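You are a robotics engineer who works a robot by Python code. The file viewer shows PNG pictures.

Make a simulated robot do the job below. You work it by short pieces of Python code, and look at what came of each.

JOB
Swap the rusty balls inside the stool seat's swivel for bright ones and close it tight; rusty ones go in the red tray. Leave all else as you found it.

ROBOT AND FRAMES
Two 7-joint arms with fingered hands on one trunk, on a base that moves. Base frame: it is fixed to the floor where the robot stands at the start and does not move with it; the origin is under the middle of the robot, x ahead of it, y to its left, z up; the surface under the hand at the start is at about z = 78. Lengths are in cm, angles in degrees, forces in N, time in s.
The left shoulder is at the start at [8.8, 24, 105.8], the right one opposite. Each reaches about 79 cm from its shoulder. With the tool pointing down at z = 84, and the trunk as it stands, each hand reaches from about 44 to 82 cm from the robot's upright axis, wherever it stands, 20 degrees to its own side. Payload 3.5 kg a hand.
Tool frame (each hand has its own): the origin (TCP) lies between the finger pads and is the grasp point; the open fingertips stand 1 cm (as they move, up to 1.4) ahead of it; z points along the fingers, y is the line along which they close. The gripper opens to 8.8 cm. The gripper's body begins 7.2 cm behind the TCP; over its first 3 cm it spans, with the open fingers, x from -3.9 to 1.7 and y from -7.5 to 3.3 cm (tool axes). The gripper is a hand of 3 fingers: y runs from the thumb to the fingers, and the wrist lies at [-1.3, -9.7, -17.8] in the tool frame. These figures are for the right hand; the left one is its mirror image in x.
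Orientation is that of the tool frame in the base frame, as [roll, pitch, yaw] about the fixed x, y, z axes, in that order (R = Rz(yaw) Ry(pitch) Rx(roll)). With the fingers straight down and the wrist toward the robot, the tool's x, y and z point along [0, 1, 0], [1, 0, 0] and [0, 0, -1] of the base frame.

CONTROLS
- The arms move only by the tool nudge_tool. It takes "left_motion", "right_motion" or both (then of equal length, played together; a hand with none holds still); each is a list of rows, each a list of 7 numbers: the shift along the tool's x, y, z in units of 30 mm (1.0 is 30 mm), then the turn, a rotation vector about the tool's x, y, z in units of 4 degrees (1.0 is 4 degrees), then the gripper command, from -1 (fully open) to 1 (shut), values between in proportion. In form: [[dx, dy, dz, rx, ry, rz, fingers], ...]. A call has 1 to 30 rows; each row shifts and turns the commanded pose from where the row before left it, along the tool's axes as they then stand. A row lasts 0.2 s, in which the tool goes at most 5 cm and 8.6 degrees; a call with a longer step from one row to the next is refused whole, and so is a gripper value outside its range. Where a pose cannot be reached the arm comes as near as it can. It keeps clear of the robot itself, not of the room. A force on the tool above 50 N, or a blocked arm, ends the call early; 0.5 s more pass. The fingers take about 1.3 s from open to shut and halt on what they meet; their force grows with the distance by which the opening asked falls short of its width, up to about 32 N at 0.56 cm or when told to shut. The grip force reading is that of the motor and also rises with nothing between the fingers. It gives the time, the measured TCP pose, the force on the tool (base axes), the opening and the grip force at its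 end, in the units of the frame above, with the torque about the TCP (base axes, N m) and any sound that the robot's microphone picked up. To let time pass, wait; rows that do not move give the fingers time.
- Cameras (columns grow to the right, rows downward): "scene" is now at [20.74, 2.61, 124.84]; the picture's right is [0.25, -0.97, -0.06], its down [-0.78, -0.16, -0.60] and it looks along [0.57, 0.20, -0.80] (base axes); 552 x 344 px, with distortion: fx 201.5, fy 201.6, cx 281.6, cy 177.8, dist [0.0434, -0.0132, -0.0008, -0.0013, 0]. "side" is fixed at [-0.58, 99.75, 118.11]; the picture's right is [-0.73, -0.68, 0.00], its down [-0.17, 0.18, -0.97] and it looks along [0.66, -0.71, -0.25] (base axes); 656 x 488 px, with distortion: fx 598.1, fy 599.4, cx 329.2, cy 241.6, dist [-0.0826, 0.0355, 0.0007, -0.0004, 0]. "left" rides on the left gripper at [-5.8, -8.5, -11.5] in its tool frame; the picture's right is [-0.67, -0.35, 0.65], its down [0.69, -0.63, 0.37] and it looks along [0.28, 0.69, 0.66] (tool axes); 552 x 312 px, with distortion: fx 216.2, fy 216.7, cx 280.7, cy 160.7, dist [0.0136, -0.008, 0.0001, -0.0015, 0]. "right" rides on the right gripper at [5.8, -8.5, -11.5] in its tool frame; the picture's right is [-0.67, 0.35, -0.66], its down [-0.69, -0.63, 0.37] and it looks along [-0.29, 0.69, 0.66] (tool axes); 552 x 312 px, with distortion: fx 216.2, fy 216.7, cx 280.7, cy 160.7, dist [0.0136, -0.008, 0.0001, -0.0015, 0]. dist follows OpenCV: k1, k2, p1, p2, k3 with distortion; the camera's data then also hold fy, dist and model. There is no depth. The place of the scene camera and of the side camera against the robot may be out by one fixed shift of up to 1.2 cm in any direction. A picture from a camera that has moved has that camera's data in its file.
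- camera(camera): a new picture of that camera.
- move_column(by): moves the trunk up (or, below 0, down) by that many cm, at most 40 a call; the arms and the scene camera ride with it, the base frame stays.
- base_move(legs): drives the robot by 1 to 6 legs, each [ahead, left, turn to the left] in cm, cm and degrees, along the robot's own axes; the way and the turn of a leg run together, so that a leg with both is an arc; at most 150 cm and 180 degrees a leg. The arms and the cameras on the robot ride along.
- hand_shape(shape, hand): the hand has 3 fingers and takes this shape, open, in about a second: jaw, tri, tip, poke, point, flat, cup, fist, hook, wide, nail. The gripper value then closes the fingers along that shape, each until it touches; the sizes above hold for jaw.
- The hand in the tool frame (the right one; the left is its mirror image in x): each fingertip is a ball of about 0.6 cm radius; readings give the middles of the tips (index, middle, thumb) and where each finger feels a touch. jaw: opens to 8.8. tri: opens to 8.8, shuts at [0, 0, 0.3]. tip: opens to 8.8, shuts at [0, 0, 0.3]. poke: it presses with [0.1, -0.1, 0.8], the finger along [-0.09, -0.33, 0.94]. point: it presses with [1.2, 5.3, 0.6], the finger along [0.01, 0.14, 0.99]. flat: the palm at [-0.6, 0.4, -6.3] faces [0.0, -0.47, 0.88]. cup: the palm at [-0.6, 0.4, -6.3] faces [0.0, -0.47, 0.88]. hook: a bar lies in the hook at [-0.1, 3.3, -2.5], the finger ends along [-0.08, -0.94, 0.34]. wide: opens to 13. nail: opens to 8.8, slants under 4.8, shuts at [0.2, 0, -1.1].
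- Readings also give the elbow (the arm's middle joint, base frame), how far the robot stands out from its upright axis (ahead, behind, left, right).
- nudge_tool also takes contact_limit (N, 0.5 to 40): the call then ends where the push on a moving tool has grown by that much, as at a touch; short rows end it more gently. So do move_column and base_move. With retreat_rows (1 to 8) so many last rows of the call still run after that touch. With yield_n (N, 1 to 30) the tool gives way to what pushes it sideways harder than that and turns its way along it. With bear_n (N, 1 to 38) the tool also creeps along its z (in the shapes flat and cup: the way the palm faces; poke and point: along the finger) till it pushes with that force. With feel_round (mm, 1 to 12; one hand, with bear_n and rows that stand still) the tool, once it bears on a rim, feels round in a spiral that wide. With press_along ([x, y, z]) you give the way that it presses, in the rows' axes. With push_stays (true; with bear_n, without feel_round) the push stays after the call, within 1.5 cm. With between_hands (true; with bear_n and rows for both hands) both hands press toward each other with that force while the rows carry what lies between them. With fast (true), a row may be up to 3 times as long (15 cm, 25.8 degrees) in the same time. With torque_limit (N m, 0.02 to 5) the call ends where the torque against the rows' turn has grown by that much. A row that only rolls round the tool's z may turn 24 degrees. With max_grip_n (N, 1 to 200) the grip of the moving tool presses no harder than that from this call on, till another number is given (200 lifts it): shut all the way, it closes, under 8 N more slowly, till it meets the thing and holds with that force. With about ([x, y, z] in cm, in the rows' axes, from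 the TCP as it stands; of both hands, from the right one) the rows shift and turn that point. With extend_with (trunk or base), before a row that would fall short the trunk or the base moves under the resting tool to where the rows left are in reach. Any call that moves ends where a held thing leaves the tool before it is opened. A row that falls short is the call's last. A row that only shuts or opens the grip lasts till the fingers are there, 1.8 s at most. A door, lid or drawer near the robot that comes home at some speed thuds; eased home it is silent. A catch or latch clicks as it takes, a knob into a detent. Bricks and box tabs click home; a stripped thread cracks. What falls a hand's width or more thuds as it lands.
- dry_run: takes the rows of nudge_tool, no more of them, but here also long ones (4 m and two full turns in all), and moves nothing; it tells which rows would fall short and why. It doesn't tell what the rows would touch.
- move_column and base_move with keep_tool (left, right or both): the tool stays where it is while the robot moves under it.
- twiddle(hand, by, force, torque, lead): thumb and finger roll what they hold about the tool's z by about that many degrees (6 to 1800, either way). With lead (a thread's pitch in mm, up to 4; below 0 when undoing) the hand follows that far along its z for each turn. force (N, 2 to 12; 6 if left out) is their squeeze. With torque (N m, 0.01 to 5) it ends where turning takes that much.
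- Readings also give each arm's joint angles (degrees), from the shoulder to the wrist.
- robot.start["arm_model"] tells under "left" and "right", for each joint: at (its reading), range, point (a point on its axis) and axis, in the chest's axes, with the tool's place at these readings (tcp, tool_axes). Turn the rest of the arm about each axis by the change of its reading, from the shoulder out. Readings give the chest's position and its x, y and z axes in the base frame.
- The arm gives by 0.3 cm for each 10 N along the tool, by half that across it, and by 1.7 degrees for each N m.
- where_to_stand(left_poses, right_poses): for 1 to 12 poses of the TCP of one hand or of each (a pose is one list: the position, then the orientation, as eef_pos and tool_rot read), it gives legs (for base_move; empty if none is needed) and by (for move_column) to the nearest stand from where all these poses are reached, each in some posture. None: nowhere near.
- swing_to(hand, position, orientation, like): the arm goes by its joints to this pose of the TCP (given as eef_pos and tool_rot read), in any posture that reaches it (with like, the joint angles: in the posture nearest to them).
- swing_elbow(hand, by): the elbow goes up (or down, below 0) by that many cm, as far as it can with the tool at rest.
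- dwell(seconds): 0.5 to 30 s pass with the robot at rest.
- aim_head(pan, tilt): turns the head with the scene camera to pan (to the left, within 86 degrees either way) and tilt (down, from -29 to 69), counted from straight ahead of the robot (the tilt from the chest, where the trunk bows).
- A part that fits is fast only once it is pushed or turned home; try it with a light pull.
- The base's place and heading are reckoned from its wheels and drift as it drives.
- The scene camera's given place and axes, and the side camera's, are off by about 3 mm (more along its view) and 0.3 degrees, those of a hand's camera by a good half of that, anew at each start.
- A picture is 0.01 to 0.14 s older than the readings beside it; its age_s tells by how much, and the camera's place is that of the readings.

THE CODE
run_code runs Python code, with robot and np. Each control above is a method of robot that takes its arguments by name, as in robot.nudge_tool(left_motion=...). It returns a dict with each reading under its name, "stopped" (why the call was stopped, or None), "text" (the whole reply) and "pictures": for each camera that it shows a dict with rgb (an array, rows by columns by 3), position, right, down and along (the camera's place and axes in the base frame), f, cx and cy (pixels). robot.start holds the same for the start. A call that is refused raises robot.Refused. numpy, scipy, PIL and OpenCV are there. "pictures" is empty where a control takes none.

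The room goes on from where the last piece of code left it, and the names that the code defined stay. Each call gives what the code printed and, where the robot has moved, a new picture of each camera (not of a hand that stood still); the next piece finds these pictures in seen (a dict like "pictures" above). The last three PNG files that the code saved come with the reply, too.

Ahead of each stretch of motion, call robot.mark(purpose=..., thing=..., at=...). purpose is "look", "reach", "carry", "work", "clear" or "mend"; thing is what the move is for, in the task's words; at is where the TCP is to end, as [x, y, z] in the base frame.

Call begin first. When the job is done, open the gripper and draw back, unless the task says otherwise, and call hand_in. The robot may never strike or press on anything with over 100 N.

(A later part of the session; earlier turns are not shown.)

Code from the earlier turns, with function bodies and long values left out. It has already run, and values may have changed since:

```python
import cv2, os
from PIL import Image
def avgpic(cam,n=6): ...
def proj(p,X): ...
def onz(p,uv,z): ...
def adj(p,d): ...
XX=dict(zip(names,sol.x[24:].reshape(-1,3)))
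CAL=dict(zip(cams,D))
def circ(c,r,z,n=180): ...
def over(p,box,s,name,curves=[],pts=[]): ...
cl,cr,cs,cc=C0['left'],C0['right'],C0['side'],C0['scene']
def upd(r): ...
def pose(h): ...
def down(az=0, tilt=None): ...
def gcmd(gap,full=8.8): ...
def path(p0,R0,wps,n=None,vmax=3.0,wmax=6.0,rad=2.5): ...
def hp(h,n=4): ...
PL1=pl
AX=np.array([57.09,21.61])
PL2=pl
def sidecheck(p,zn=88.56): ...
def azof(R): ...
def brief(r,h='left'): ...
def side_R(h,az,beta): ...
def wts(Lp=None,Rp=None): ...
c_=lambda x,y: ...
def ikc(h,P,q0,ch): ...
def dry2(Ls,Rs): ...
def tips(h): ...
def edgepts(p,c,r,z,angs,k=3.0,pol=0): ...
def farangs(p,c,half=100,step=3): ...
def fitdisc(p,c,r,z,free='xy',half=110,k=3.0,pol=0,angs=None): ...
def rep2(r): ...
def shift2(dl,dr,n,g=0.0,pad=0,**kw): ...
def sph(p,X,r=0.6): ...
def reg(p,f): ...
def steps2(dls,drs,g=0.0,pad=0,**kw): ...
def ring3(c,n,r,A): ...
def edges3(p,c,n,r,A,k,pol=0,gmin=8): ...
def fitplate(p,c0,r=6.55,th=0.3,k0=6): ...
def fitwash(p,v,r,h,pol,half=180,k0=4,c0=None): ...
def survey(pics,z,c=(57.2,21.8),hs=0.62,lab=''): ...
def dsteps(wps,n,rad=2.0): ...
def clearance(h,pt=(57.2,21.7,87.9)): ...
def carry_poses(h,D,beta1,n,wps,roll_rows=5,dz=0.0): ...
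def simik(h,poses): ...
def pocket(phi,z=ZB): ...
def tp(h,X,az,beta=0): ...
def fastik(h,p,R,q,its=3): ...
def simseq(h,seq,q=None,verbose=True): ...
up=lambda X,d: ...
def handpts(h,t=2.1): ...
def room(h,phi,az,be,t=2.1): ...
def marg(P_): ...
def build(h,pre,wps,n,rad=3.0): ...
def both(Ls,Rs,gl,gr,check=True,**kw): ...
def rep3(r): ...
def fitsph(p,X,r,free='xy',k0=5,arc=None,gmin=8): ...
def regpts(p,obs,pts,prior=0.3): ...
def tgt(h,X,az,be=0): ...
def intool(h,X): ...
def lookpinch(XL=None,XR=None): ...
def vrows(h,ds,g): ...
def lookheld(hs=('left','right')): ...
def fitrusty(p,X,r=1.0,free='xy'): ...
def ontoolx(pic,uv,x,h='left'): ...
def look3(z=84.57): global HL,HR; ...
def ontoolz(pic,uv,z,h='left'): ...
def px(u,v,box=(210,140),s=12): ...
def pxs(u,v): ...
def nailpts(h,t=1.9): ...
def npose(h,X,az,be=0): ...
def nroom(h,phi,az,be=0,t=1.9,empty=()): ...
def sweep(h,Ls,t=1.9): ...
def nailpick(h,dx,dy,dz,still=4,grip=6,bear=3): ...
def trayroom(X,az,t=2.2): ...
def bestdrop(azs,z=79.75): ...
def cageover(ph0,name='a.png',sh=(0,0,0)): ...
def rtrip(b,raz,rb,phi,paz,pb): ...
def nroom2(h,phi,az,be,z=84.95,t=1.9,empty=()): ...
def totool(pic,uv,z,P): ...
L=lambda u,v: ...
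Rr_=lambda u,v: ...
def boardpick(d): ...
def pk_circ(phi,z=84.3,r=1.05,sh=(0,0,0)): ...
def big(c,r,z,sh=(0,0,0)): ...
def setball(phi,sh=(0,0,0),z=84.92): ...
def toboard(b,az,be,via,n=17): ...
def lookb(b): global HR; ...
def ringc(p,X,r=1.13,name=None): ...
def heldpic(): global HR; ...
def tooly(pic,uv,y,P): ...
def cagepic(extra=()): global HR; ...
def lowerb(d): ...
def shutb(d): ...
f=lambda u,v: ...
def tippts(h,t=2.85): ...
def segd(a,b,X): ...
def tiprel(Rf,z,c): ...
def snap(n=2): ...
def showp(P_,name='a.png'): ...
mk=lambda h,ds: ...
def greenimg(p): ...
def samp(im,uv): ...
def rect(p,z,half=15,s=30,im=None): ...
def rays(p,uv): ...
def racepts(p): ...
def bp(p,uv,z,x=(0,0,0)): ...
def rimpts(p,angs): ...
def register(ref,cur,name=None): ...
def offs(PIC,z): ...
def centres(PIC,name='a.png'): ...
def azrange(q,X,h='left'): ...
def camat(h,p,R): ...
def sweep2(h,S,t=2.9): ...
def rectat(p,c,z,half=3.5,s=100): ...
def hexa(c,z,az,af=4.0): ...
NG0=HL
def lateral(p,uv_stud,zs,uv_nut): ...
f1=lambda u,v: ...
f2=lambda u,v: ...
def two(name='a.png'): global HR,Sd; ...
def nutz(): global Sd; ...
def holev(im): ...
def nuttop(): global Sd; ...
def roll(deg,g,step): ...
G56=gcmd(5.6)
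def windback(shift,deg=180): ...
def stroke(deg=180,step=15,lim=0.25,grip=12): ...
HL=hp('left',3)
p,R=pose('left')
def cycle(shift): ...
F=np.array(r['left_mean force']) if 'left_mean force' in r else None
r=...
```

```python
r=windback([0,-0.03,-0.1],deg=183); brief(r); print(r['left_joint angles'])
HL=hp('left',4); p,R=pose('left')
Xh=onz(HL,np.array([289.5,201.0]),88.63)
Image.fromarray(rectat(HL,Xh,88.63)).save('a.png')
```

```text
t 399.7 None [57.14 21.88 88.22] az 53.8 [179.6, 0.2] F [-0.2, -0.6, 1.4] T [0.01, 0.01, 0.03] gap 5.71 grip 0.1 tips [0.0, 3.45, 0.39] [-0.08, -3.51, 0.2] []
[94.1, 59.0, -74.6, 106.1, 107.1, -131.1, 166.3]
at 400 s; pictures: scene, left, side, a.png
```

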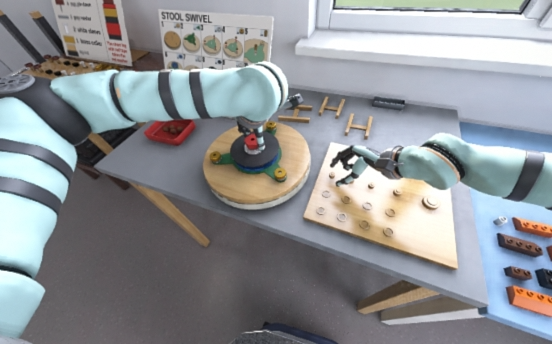

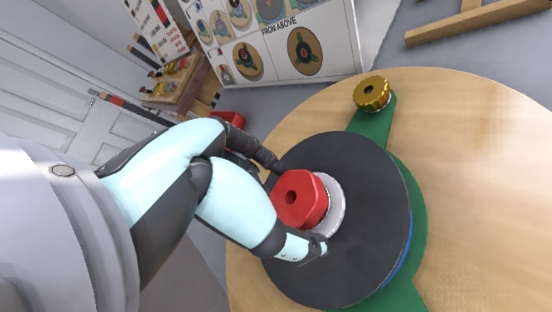

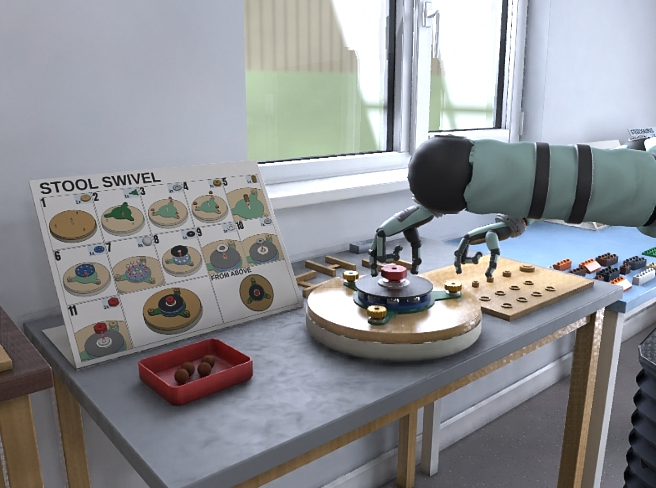

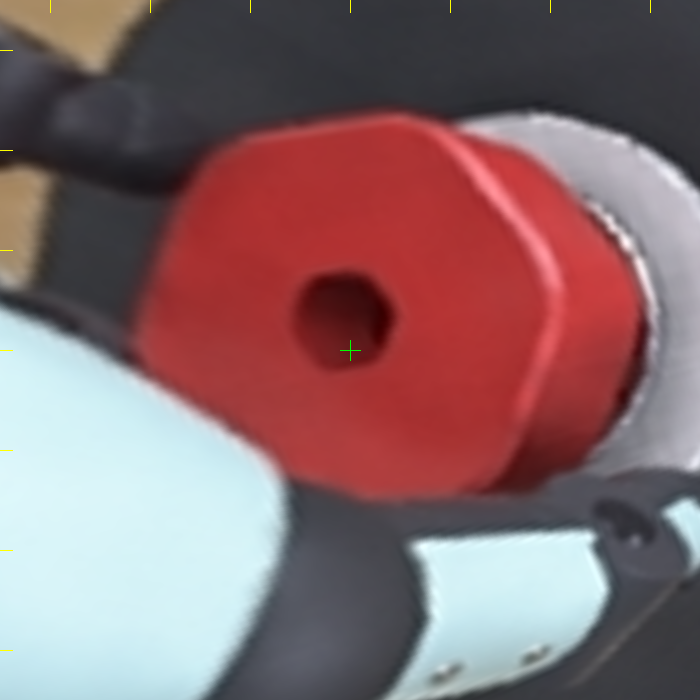

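```python
r=stroke(183,10,0.15,14); brief(r); print('above tight',nuttop()); print([l for l in r['text'].split('\n') if 'stop' in l or 'sound' in l or 'heard' in l])
HL=hp('left',3); p,R=pose('left')
Image.fromarray(rectat(HL,onz(HL,np.array([290,198.0]),88.56),88.56)).save('b.png'); two()
```

```text
t 405.6 None [57.16 21.78 88.18] az -129.3 [179.8, -0.3] F [2.4, -1.1, -1.3] T [-0.03, -0.02, 0.02] gap 3.55 grip 13.8 tips [-0.04, 2.29, 0.23] [-0.08, -2.48, 0.17] [('left_mean force', [2.42, -1.88, 0.16])]
above tight 0.01
[]
at 406 s; pictures: scene, left, side, b.png, a.png
```

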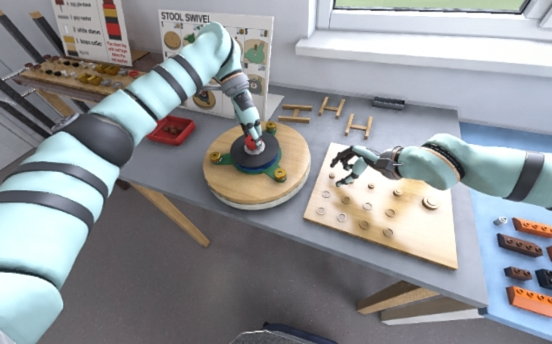

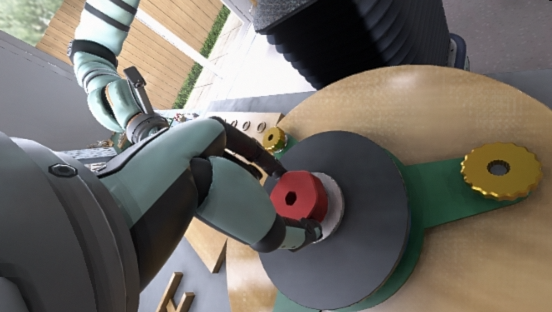

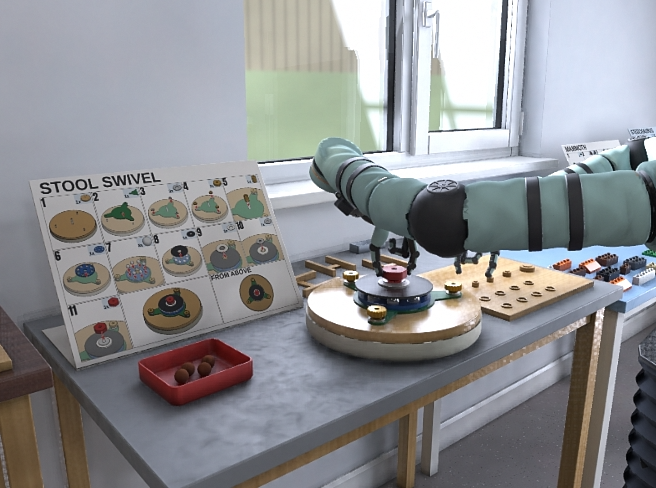

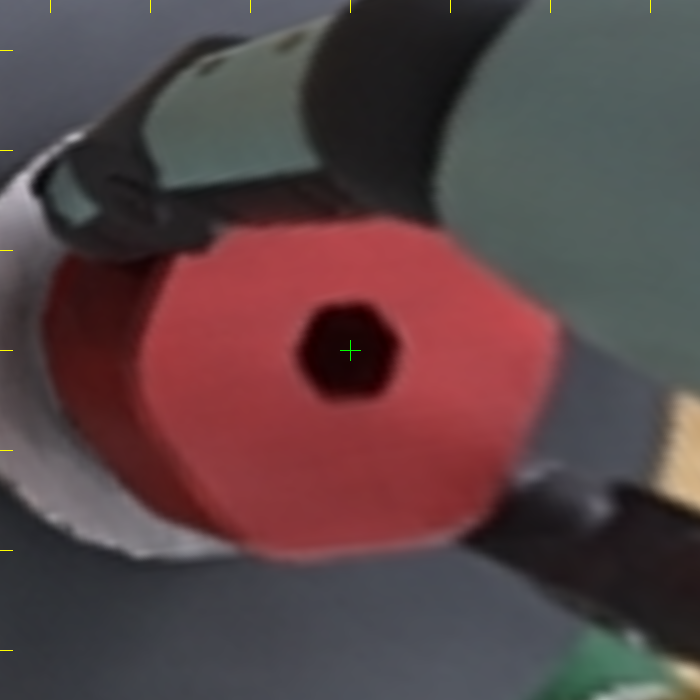

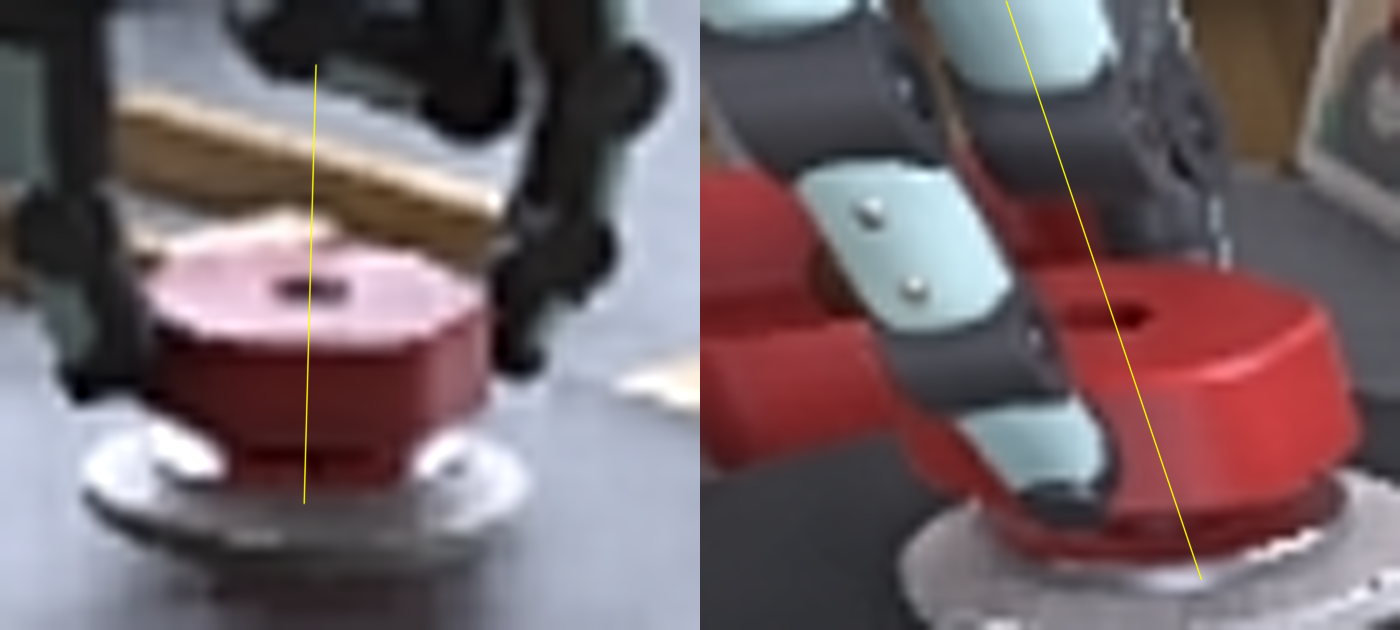

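```python
r=windback([0.02,-0.02,-0.03],deg=137); brief(r)
r=stroke(125,5.2,0.15,22); brief(r); print('above tight',nuttop()); print([l for l in r['text'].split('\n') if 'stop' in l or 'sound' in l or 'heard' in l])
HL=hp('left',3); p,R=pose('left')
Image.fromarray(rectat(HL,onz(HL,np.array([290,198.0]),88.56),88.56)).save('b.png')
```

```text
t 408.9 None [57.22 21.74 88.19] az 7.5 [179.8, 0.0] F [0.8, -0.4, -0.3] T [0.02, 0.0, 0.0] gap 5.83 grip 0.2 tips [0.01, 3.4, 0.35] [0.02, -3.47, 0.27] []
t 414.9 stopped in row 17 (left hand): the torque grew by the amount asked; the commanded pose is now the measured one [57.2  21.76 88.18] az -62.6 [179.9, 0.2] F [-1.2, -1.3, 1.4] T [-0.04, 0.0, 0.09] gap 3.21 grip 22.3 tips [0.14, 2.34, 0.27] [-0.12, -2.41, 0.23] []
above tight 1.75
['stopped in row 17 (left hand): the torque grew by the amount asked; the commanded pose is now the measured one']
at 415 s; pictures: scene, left, side, b.png
```

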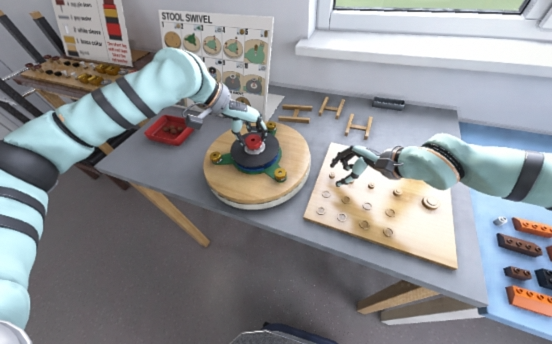

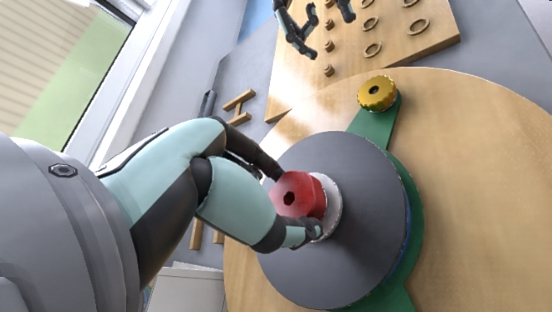

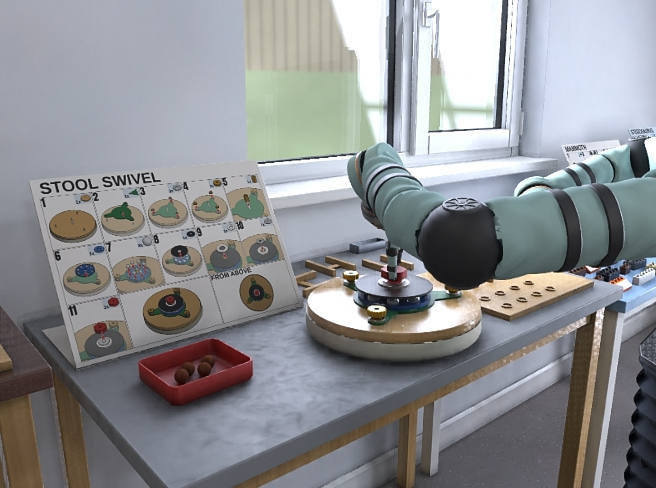

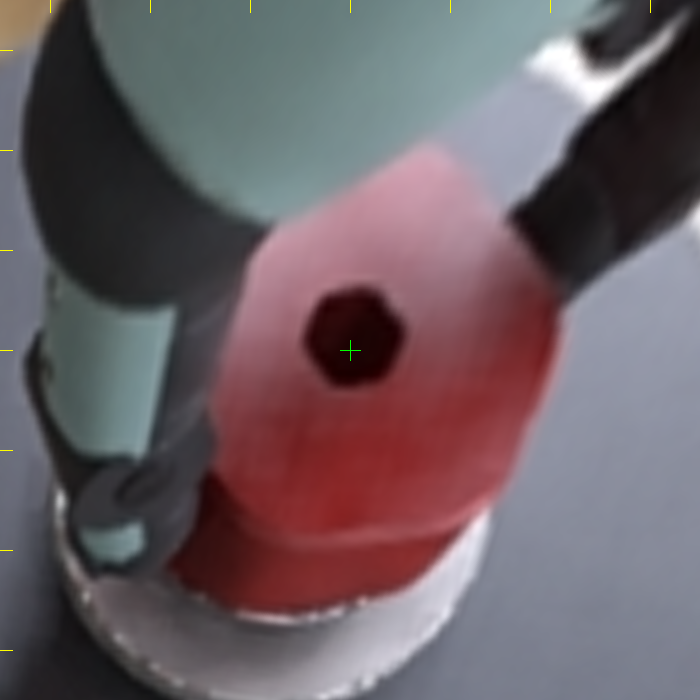

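```python
def nutangle(p,ztop,guess,c=None,show=None):
    if c is None:
        im=p['rgb'].astype(np.float32).sum(2); w=im[185:212,278:302]; g=cv2.GaussianBlur(w,(0,0),2.0); j=np.unravel_index(g[6:-6,6:-6].argmin(),g[6:-6,6:-6].shape); j=(j[0]+6,j[1]+6)
        yy,xx=np.mgrid[:w.shape[0],:w.shape[1]]; m=((yy-j[0])**2+(xx-j[1])**2<64)&(w<(g.min()+np.median(w))/2)
        c=onz(p,np.array([278+xx[m].mean(),185+yy[m].mean()]),ztop)
    im=cv2.GaussianBlur(p['rgb'].astype(np.float32),(0,0),0.5); res=[]; cv=[]
    for k in range(6):
        a=np.radians(guess+60*k); n=np.array([np.cos(a),np.sin(a),0]); t=np.array([-n[1],n[0],0])
        best=None; ss=np.linspace(-.62,.62,13)
        for da in np.arange(-10,10.1,.5):
            rr=np.arange(1.65,2.35,.02); b=np.radians(da)
            P3=c+(rr[:,None,None]-np.tan(b)*ss[None,:,None])*n+ss[None,:,None]*t
            uv=proj(p,P3.reshape(-1,3)).astype(np.float32).reshape(len(rr),len(ss),2); V=cv2.remap(im,uv[...,0],uv[...,1],cv2.INTER_CUBIC)
            G=np.linalg.norm((V[4:]-V[:-4]).mean(1),axis=1); j=G.argmax(); ins=V[max(j-8,0)]
            if best is None or G[j]>best[0]: best=(G[j],da,rr[j+2],float(np.min(ins[:,0]/(ins[:,1]+1))))
        if best[3]>1.15 and abs(best[1])<9.9: res.append((round(guess+60*k),round(float(best[0])),float(guess+best[1]),round(float(best[2]),2)))
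    return res
print('table',nutangle(NG0,80.1,-16))
HL=hp('left',5); print('now',nutangle(HL,88.56,8))
print('first',nutangle(PL2,88.56,-3,np.r_[AX,88.56]) if isinstance(PL2,dict) else None)
print('first',nutangle(PL1,88.56,-3,np.r_[AX,88.56]) if isinstance(PL1,dict) else None)
Image.fromarray(np.hstack([rectat(PL1,AX,88.56,s=80),rectat(PL2,AX,88.56,s=80)])).save('a.png')
```

```text
table [(224, 36, -18.0, 2.07), (284, 43, -18.5, 1.91)]
now [(188, 34, 8.0, 2.03), (248, 64, 8.5, 1.95), (308, 36, 8.5, 1.95)]
first [(-3, 45, -7.0, 2.11), (57, 40, -6.0, 2.15), (117, 33, -7.5, 1.91), (177, 31, -4.5, 2.31), (237, 64, -1.0, 2.31)]
first [(-3, 45, -5.5, 2.05), (57, 38, -4.5, 2.01), (177, 20, -6.0, 1.93), (237, 50, -7.5, 2.09)]
at 415 s; pictures: a.png
```

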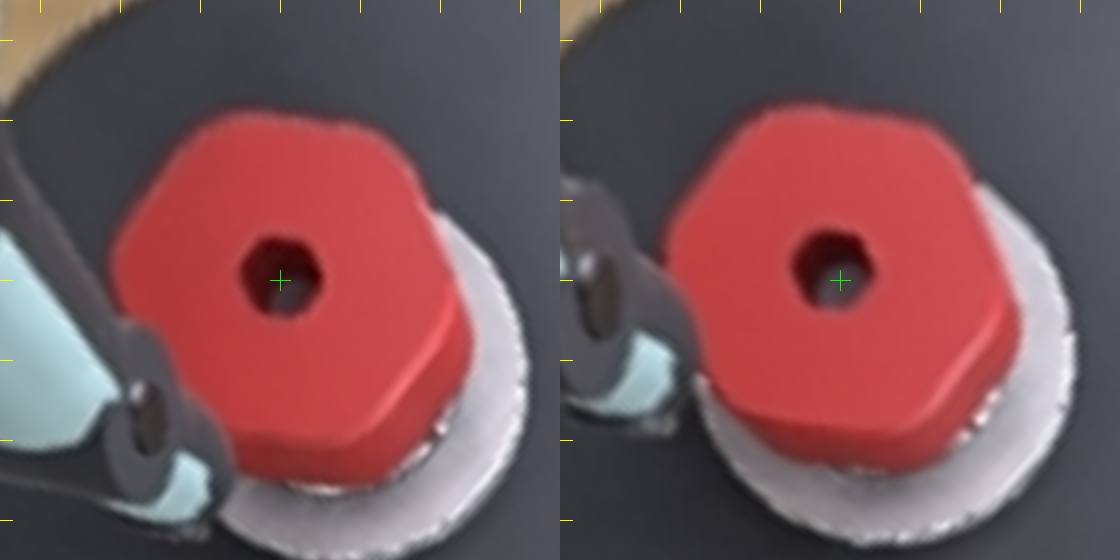

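```python
def tighten(deg,lim,grip,guess):
    n=int(np.ceil(deg/2.5)); rows=[[0,0,0,0,0,0,1]]+[[0,0,0,0,0,deg/n/4,1]]*n
    r=upd(robot.nudge_tool(left_motion=rows,max_grip_n=grip,torque_limit=lim)); brief(r); print(r['left_touch'],[l for l in r['text'].split('\n') if 'sound' in l or 'heard' in l or 'crack' in l or 'click' in l])
    global HL
    HL=hp('left',3); print(nutangle(HL,88.56,guess)); return r
Sb=adj(avgpic('scene',3),CAL['scene'])
r=tighten(12,0.25,30,3)
over(HL,(240,150,350,260),8,'a.png')
```

```text
t 416.3 None [57.18 21.86 88.13] az -74.2 [179.7, 0.2] F [-0.4, 0.0, 0.1] T [-0.02, 0.01, 0.26] gap 3.16 grip 30.6 tips [-0.14, 2.34, 0.38] [-0.06, -2.26, 0.08] []
[[-0.06, 2.2, 0.33], None, [-0.08, -2.01, 0.15]] []
[(183, 27, 11.5, 2.31), (243, 72, -4.0, 1.97), (303, 25, -1.0, 1.99)]
at 416 s; pictures: scene, left, side, a.png
```

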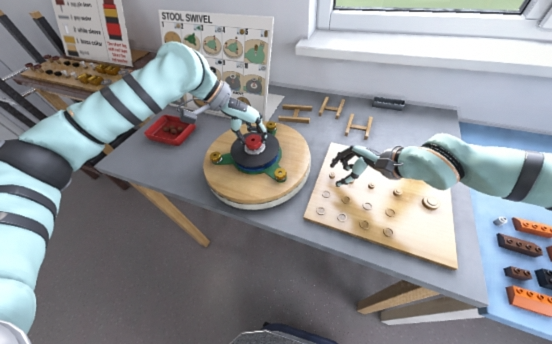

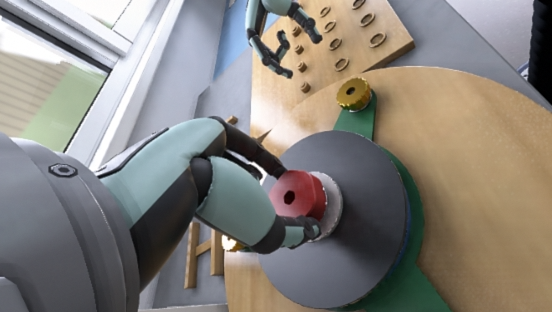

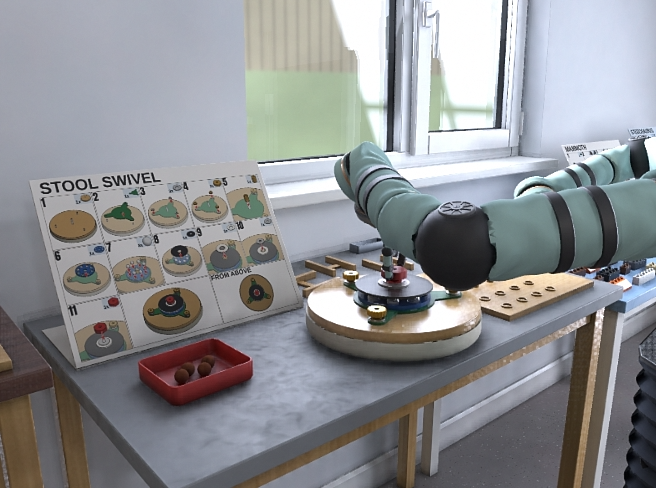

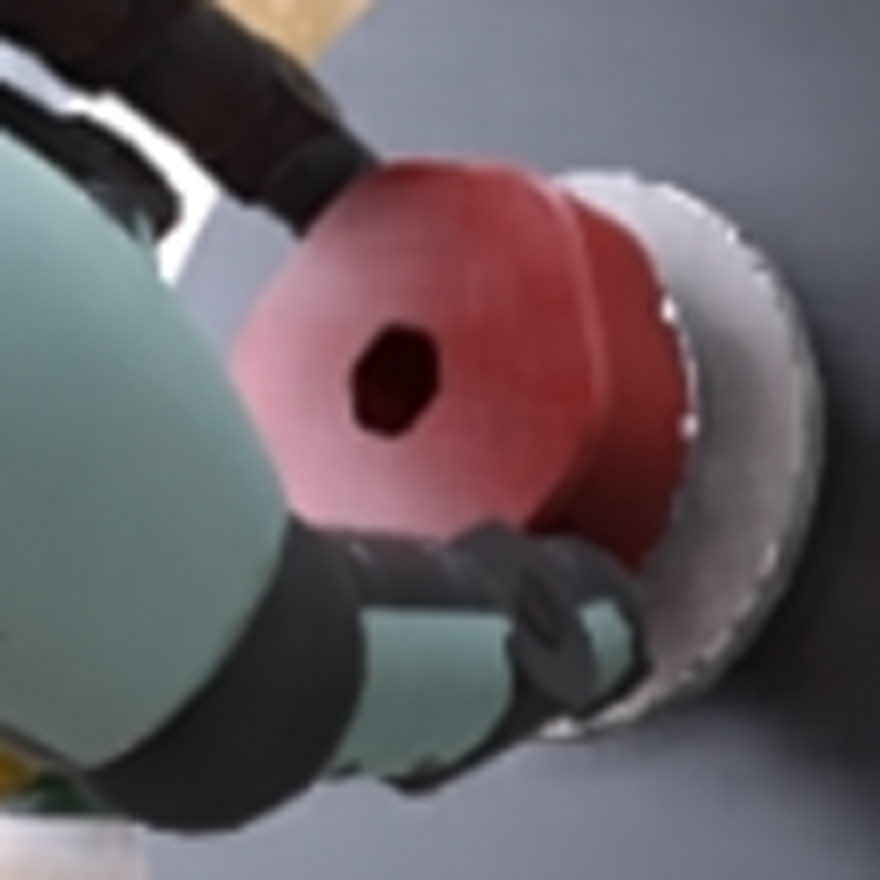

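```python
r=tighten(10,0.25,30,-12)
over(HL,(240,150,350,260),8,'a.png')
```

```text
t 417.6 None [57.17 21.85 88.13] az -83.9 [179.7, 0.1] F [1.1, 1.7, 0.4] T [0.01, 0.01, 0.34] gap 3.14 grip 30.5 tips [-0.14, 2.34, 0.38] [-0.06, -2.26, 0.08] []
[[-0.08, 2.23, 0.34], None, [-0.1, -1.93, 0.19]] []
[(168, 23, -10.0, 2.09), (228, 59, -13.0, 1.95), (288, 25, -9.5, 2.01)]
at 418 s; pictures: scene, left, side, a.png
```

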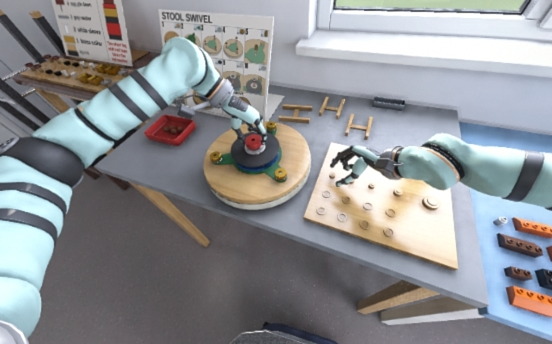

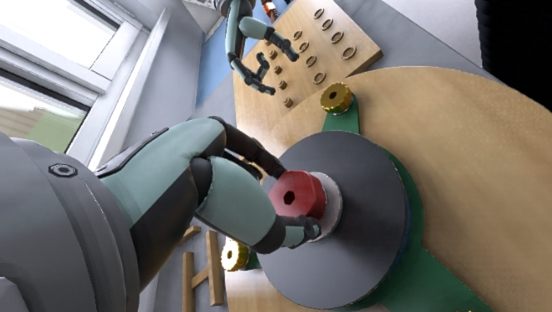

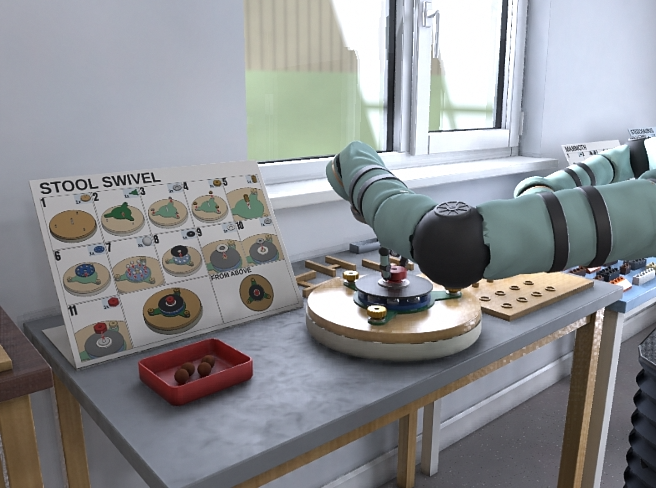

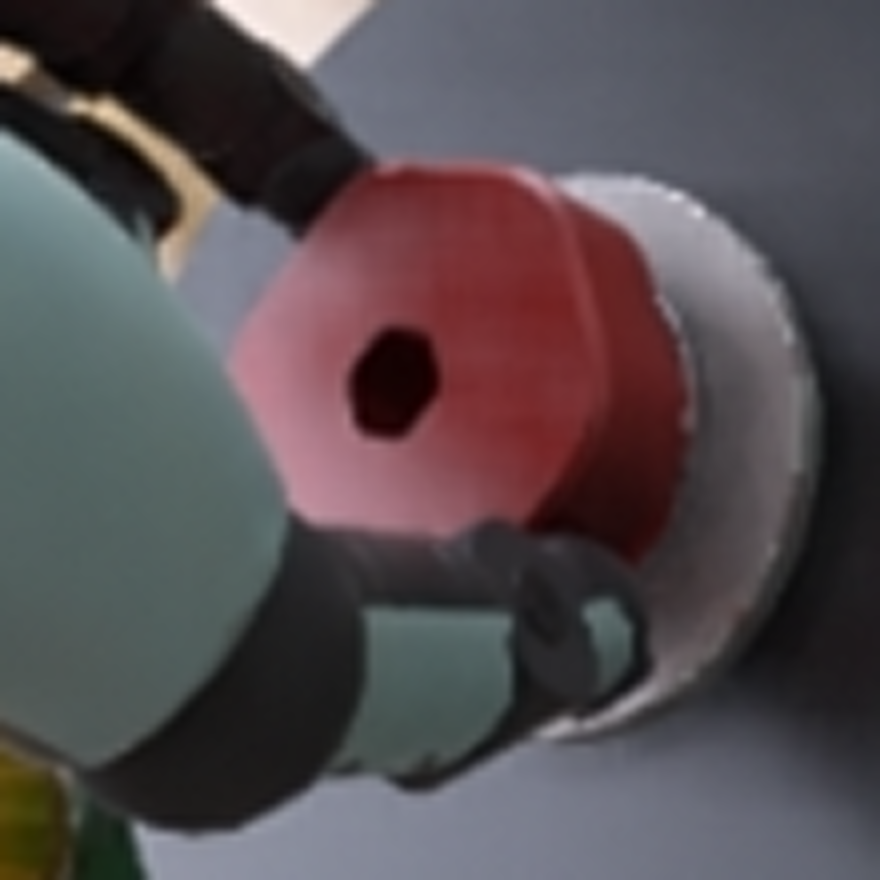

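```python
r=tighten(18,0.17,30,-26)
over(HL,(240,150,350,260),8,'a.png')
Sc=adj(avgpic('scene',3),CAL['scene'])
Image.fromarray(np.hstack([over(Sb,(195,110,320,215),5,None,[circ(XX[k],1.6,85.25) for k in('yfar','yleft','yright')]),over(Sc,(195,110,320,215),5,None,[circ(XX[k],1.6,85.25) for k in('yfar','yleft','yright')])])).save('b.png')
```

```text
t 420.1 None [57.21 21.83 88.12] az -101.9 [179.8, 0.0] F [-1.4, 0.1, 2.0] T [-0.03, 0.02, 0.47] gap 3.06 grip 29.7 tips [-0.01, 2.36, 0.29] [-0.43, -2.27, 0.25] []
[[-0.03, 2.13, 0.33], None, [-0.41, -1.97, 0.24]] []
[(154, 20, -20.5, 2.05), (214, 58, -22.0, 1.89), (274, 19, -21.5, 1.99)]
at 420 s; pictures: scene, left, side, a.png, b.png
```

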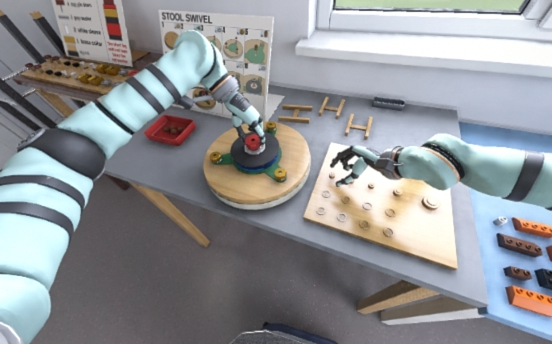

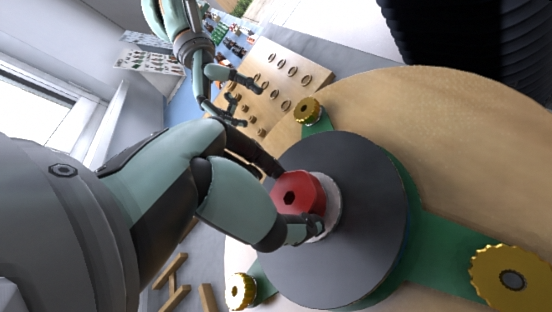

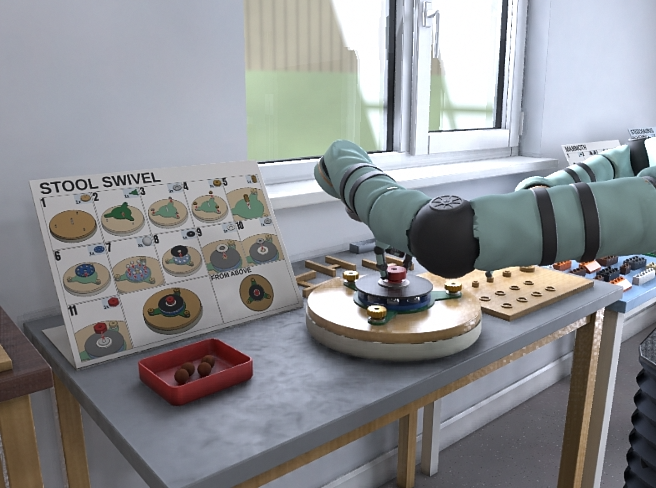

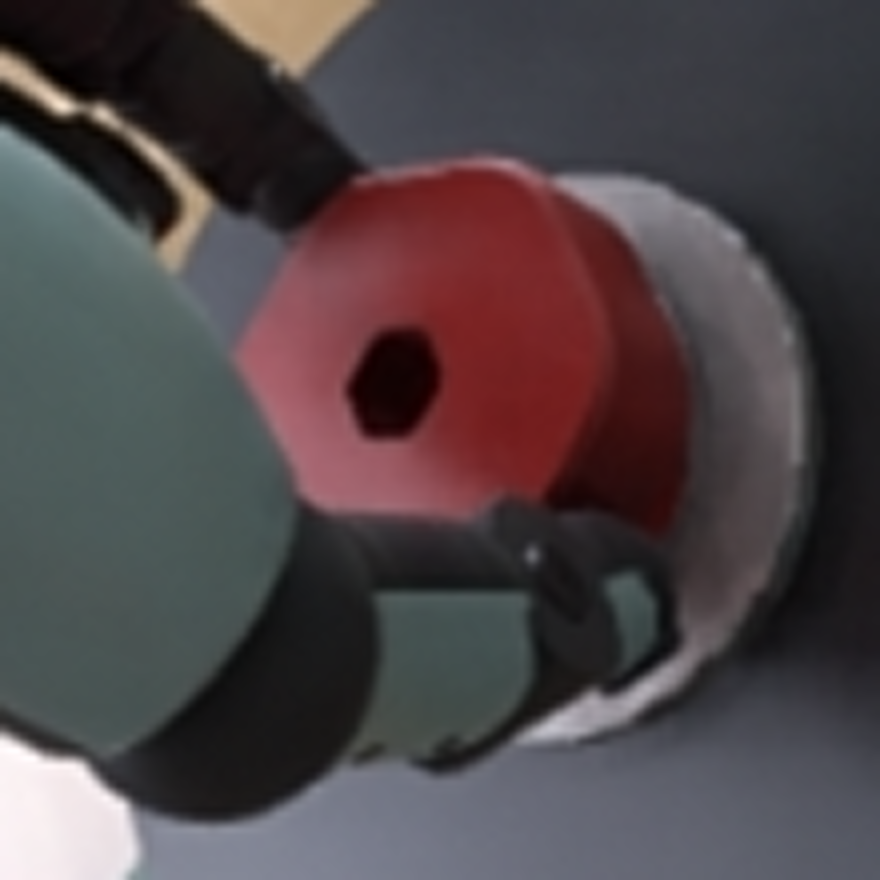

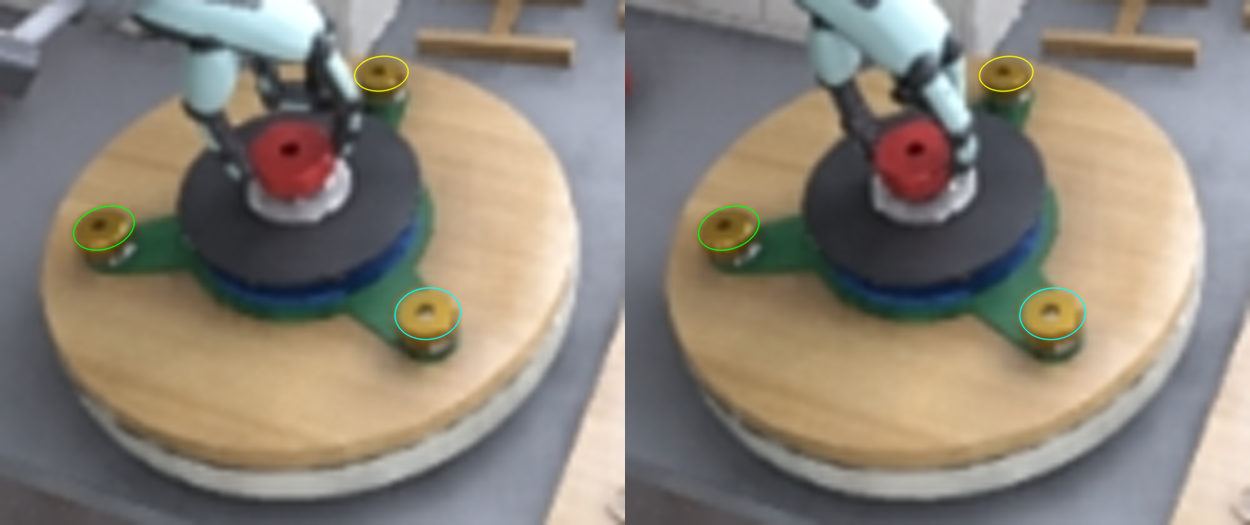

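```python
pl,Rl=pose('left'); pr,Rr=pose('right')
wl=[(up(pl,5),Rl),(np.array([53,36,98.0]),down(-45))]; wr=[(pr+[-0.5,-1.5,4],Rr),(np.array([50,-16,95.0]),side_R('right',25,25))]
print(simseq('left',[('back',wl)])[0],simseq('right',[('back',wr)])[0])
Ls=path(pl,Rl,wl,n=15,rad=3); Rs=path(pr,Rr,wr,n=15,rad=3)
print(dry2(Ls,Rs)[0])
robot.mark(purpose='clear',thing='red nut of the swivel',at=[53,36,98])
r=upd(robot.nudge_tool(left_motion=[[0,0,0,0,0,0,gcmd(6.2)]])); brief(r)
HL=hp('left',3); print(nutangle(HL,88.56,-20))
pl,Rl=pose('left'); Ls=path(pl,Rl,wl,n=15,rad=3)
r=both(Ls,Rs,[gcmd(6.2)]*2+[-.6,-.8]+[-1]*11,[0,-.3,-.6,-.8]+[-1]*11)
```

```text
back     [ 63.  96. -36.  98. 136. -75.  -4.] margin 14 (j5) elbow [ 20.  52. 111.] low 102
  back     [ 100.   88.  -82.  120.  -89.   43. -155.] margin 17 (j7) elbow [ 26. -49. 115.] low 105
13.634448938955245 16.77933854862357
every row is in reach
t 421.5 None [57.18 21.84 88.09] az -102.7 [179.7, 0.1] F [0.8, -0.2, 0.9] T [0.02, -0.04, -0.02] gap 6.2 grip 0.1 tips [0.03, 3.7, 0.36] [0.0, -3.8, 0.21] [('left_mean force', [-0.23, -0.26, 0.63])]
[(100, 37, -18.5, 1.93), (220, 40, -19.0, 1.99), (280, 18, -14.0, 1.95)]
t 424.9 None
  left [52.77, 36.1, 98.14] az -45 F [-0.5, -0.6, 0.3] gap 8.62 grip 0.0 tips [[0.02, 4.8, 0.2], [-0.04, -5.02, 0.14]] touch None
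  right [49.84, -15.95, 94.75] az 25 F [-0.4, 0.1, -0.7] gap 8.06 grip 0.0 tips [[0.03, 4.82, 0.23], [-0.08, -4.96, 0.06]] touch None
at 425 s; pictures: scene, right, left, side
```

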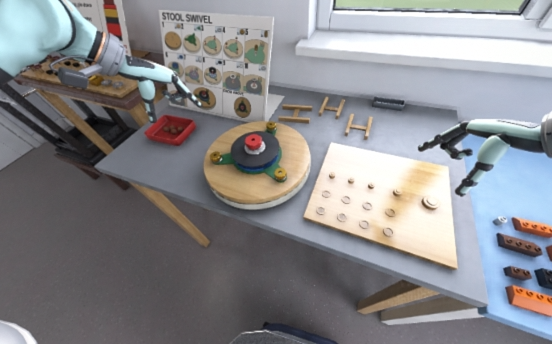

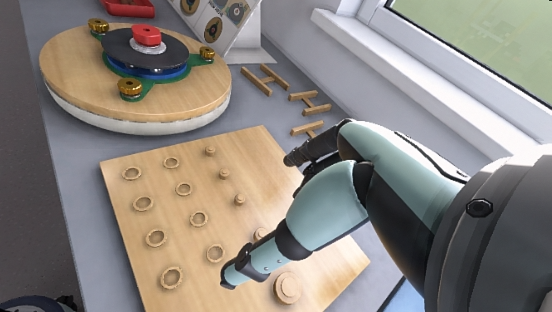

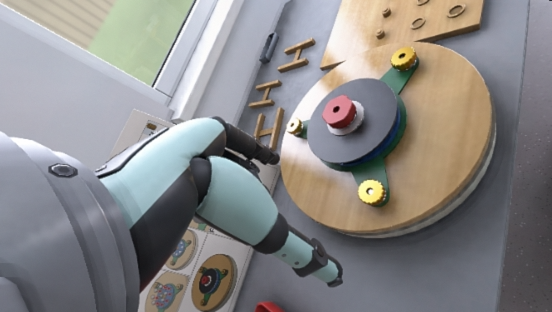

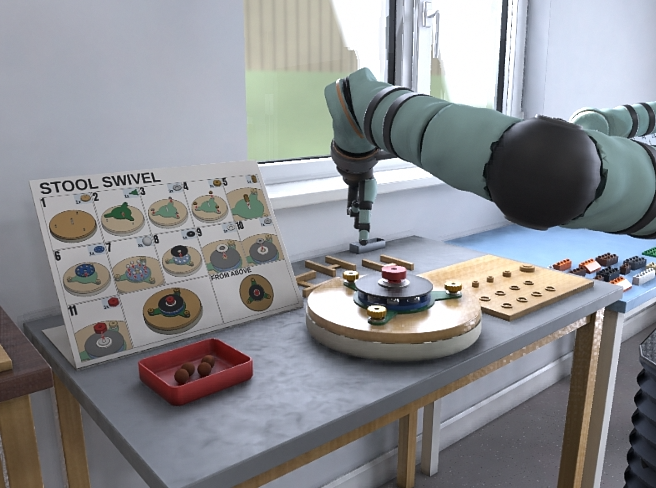

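```python
Sd=adj(avgpic('side',8),CAL['side']); Sa=adj(avgpic('scene',6),CAL['scene'])
print('nut above first height',nuttop(),sidecheck(Sd))
Image.fromarray(np.vstack([over(cs,(335,255,470,330),8,None),over(Sd,(335,255,470,330),8,None)])).save('a.png')
S00=robot.start['pictures']
Image.fromarray(np.vstack([cv2.resize(S00['scene']['rgb'],None,fx=1.9,fy=1.9,interpolation=cv2.INTER_CUBIC),cv2.resize(Sa['rgb'],None,fx=1.9,fy=1.9,interpolation=cv2.INTER_CUBIC)])).save('b.png')
Image.fromarray(np.vstack([cv2.resize(S00['side']['rgb'][150:430],None,fx=1.8,fy=1.8,interpolation=cv2.INTER_CUBIC),cv2.resize(Sd['rgb'][150:430],None,fx=1.8,fy=1.8,interpolation=cv2.INTER_CUBIC)])).save('c.png')
```

```text
nut above first height -0.0 {'yfar': array([-0.035,  0.001]), 'yright': array([ 0.018, -0.061]), 'yleft': array([ 0.119, -0.009]), 'nut': array([-0.158, -0.076]), 'dz_px': array([ 0.153, -5.709])}
at 430 s; pictures: a.png, b.png, c.png
```

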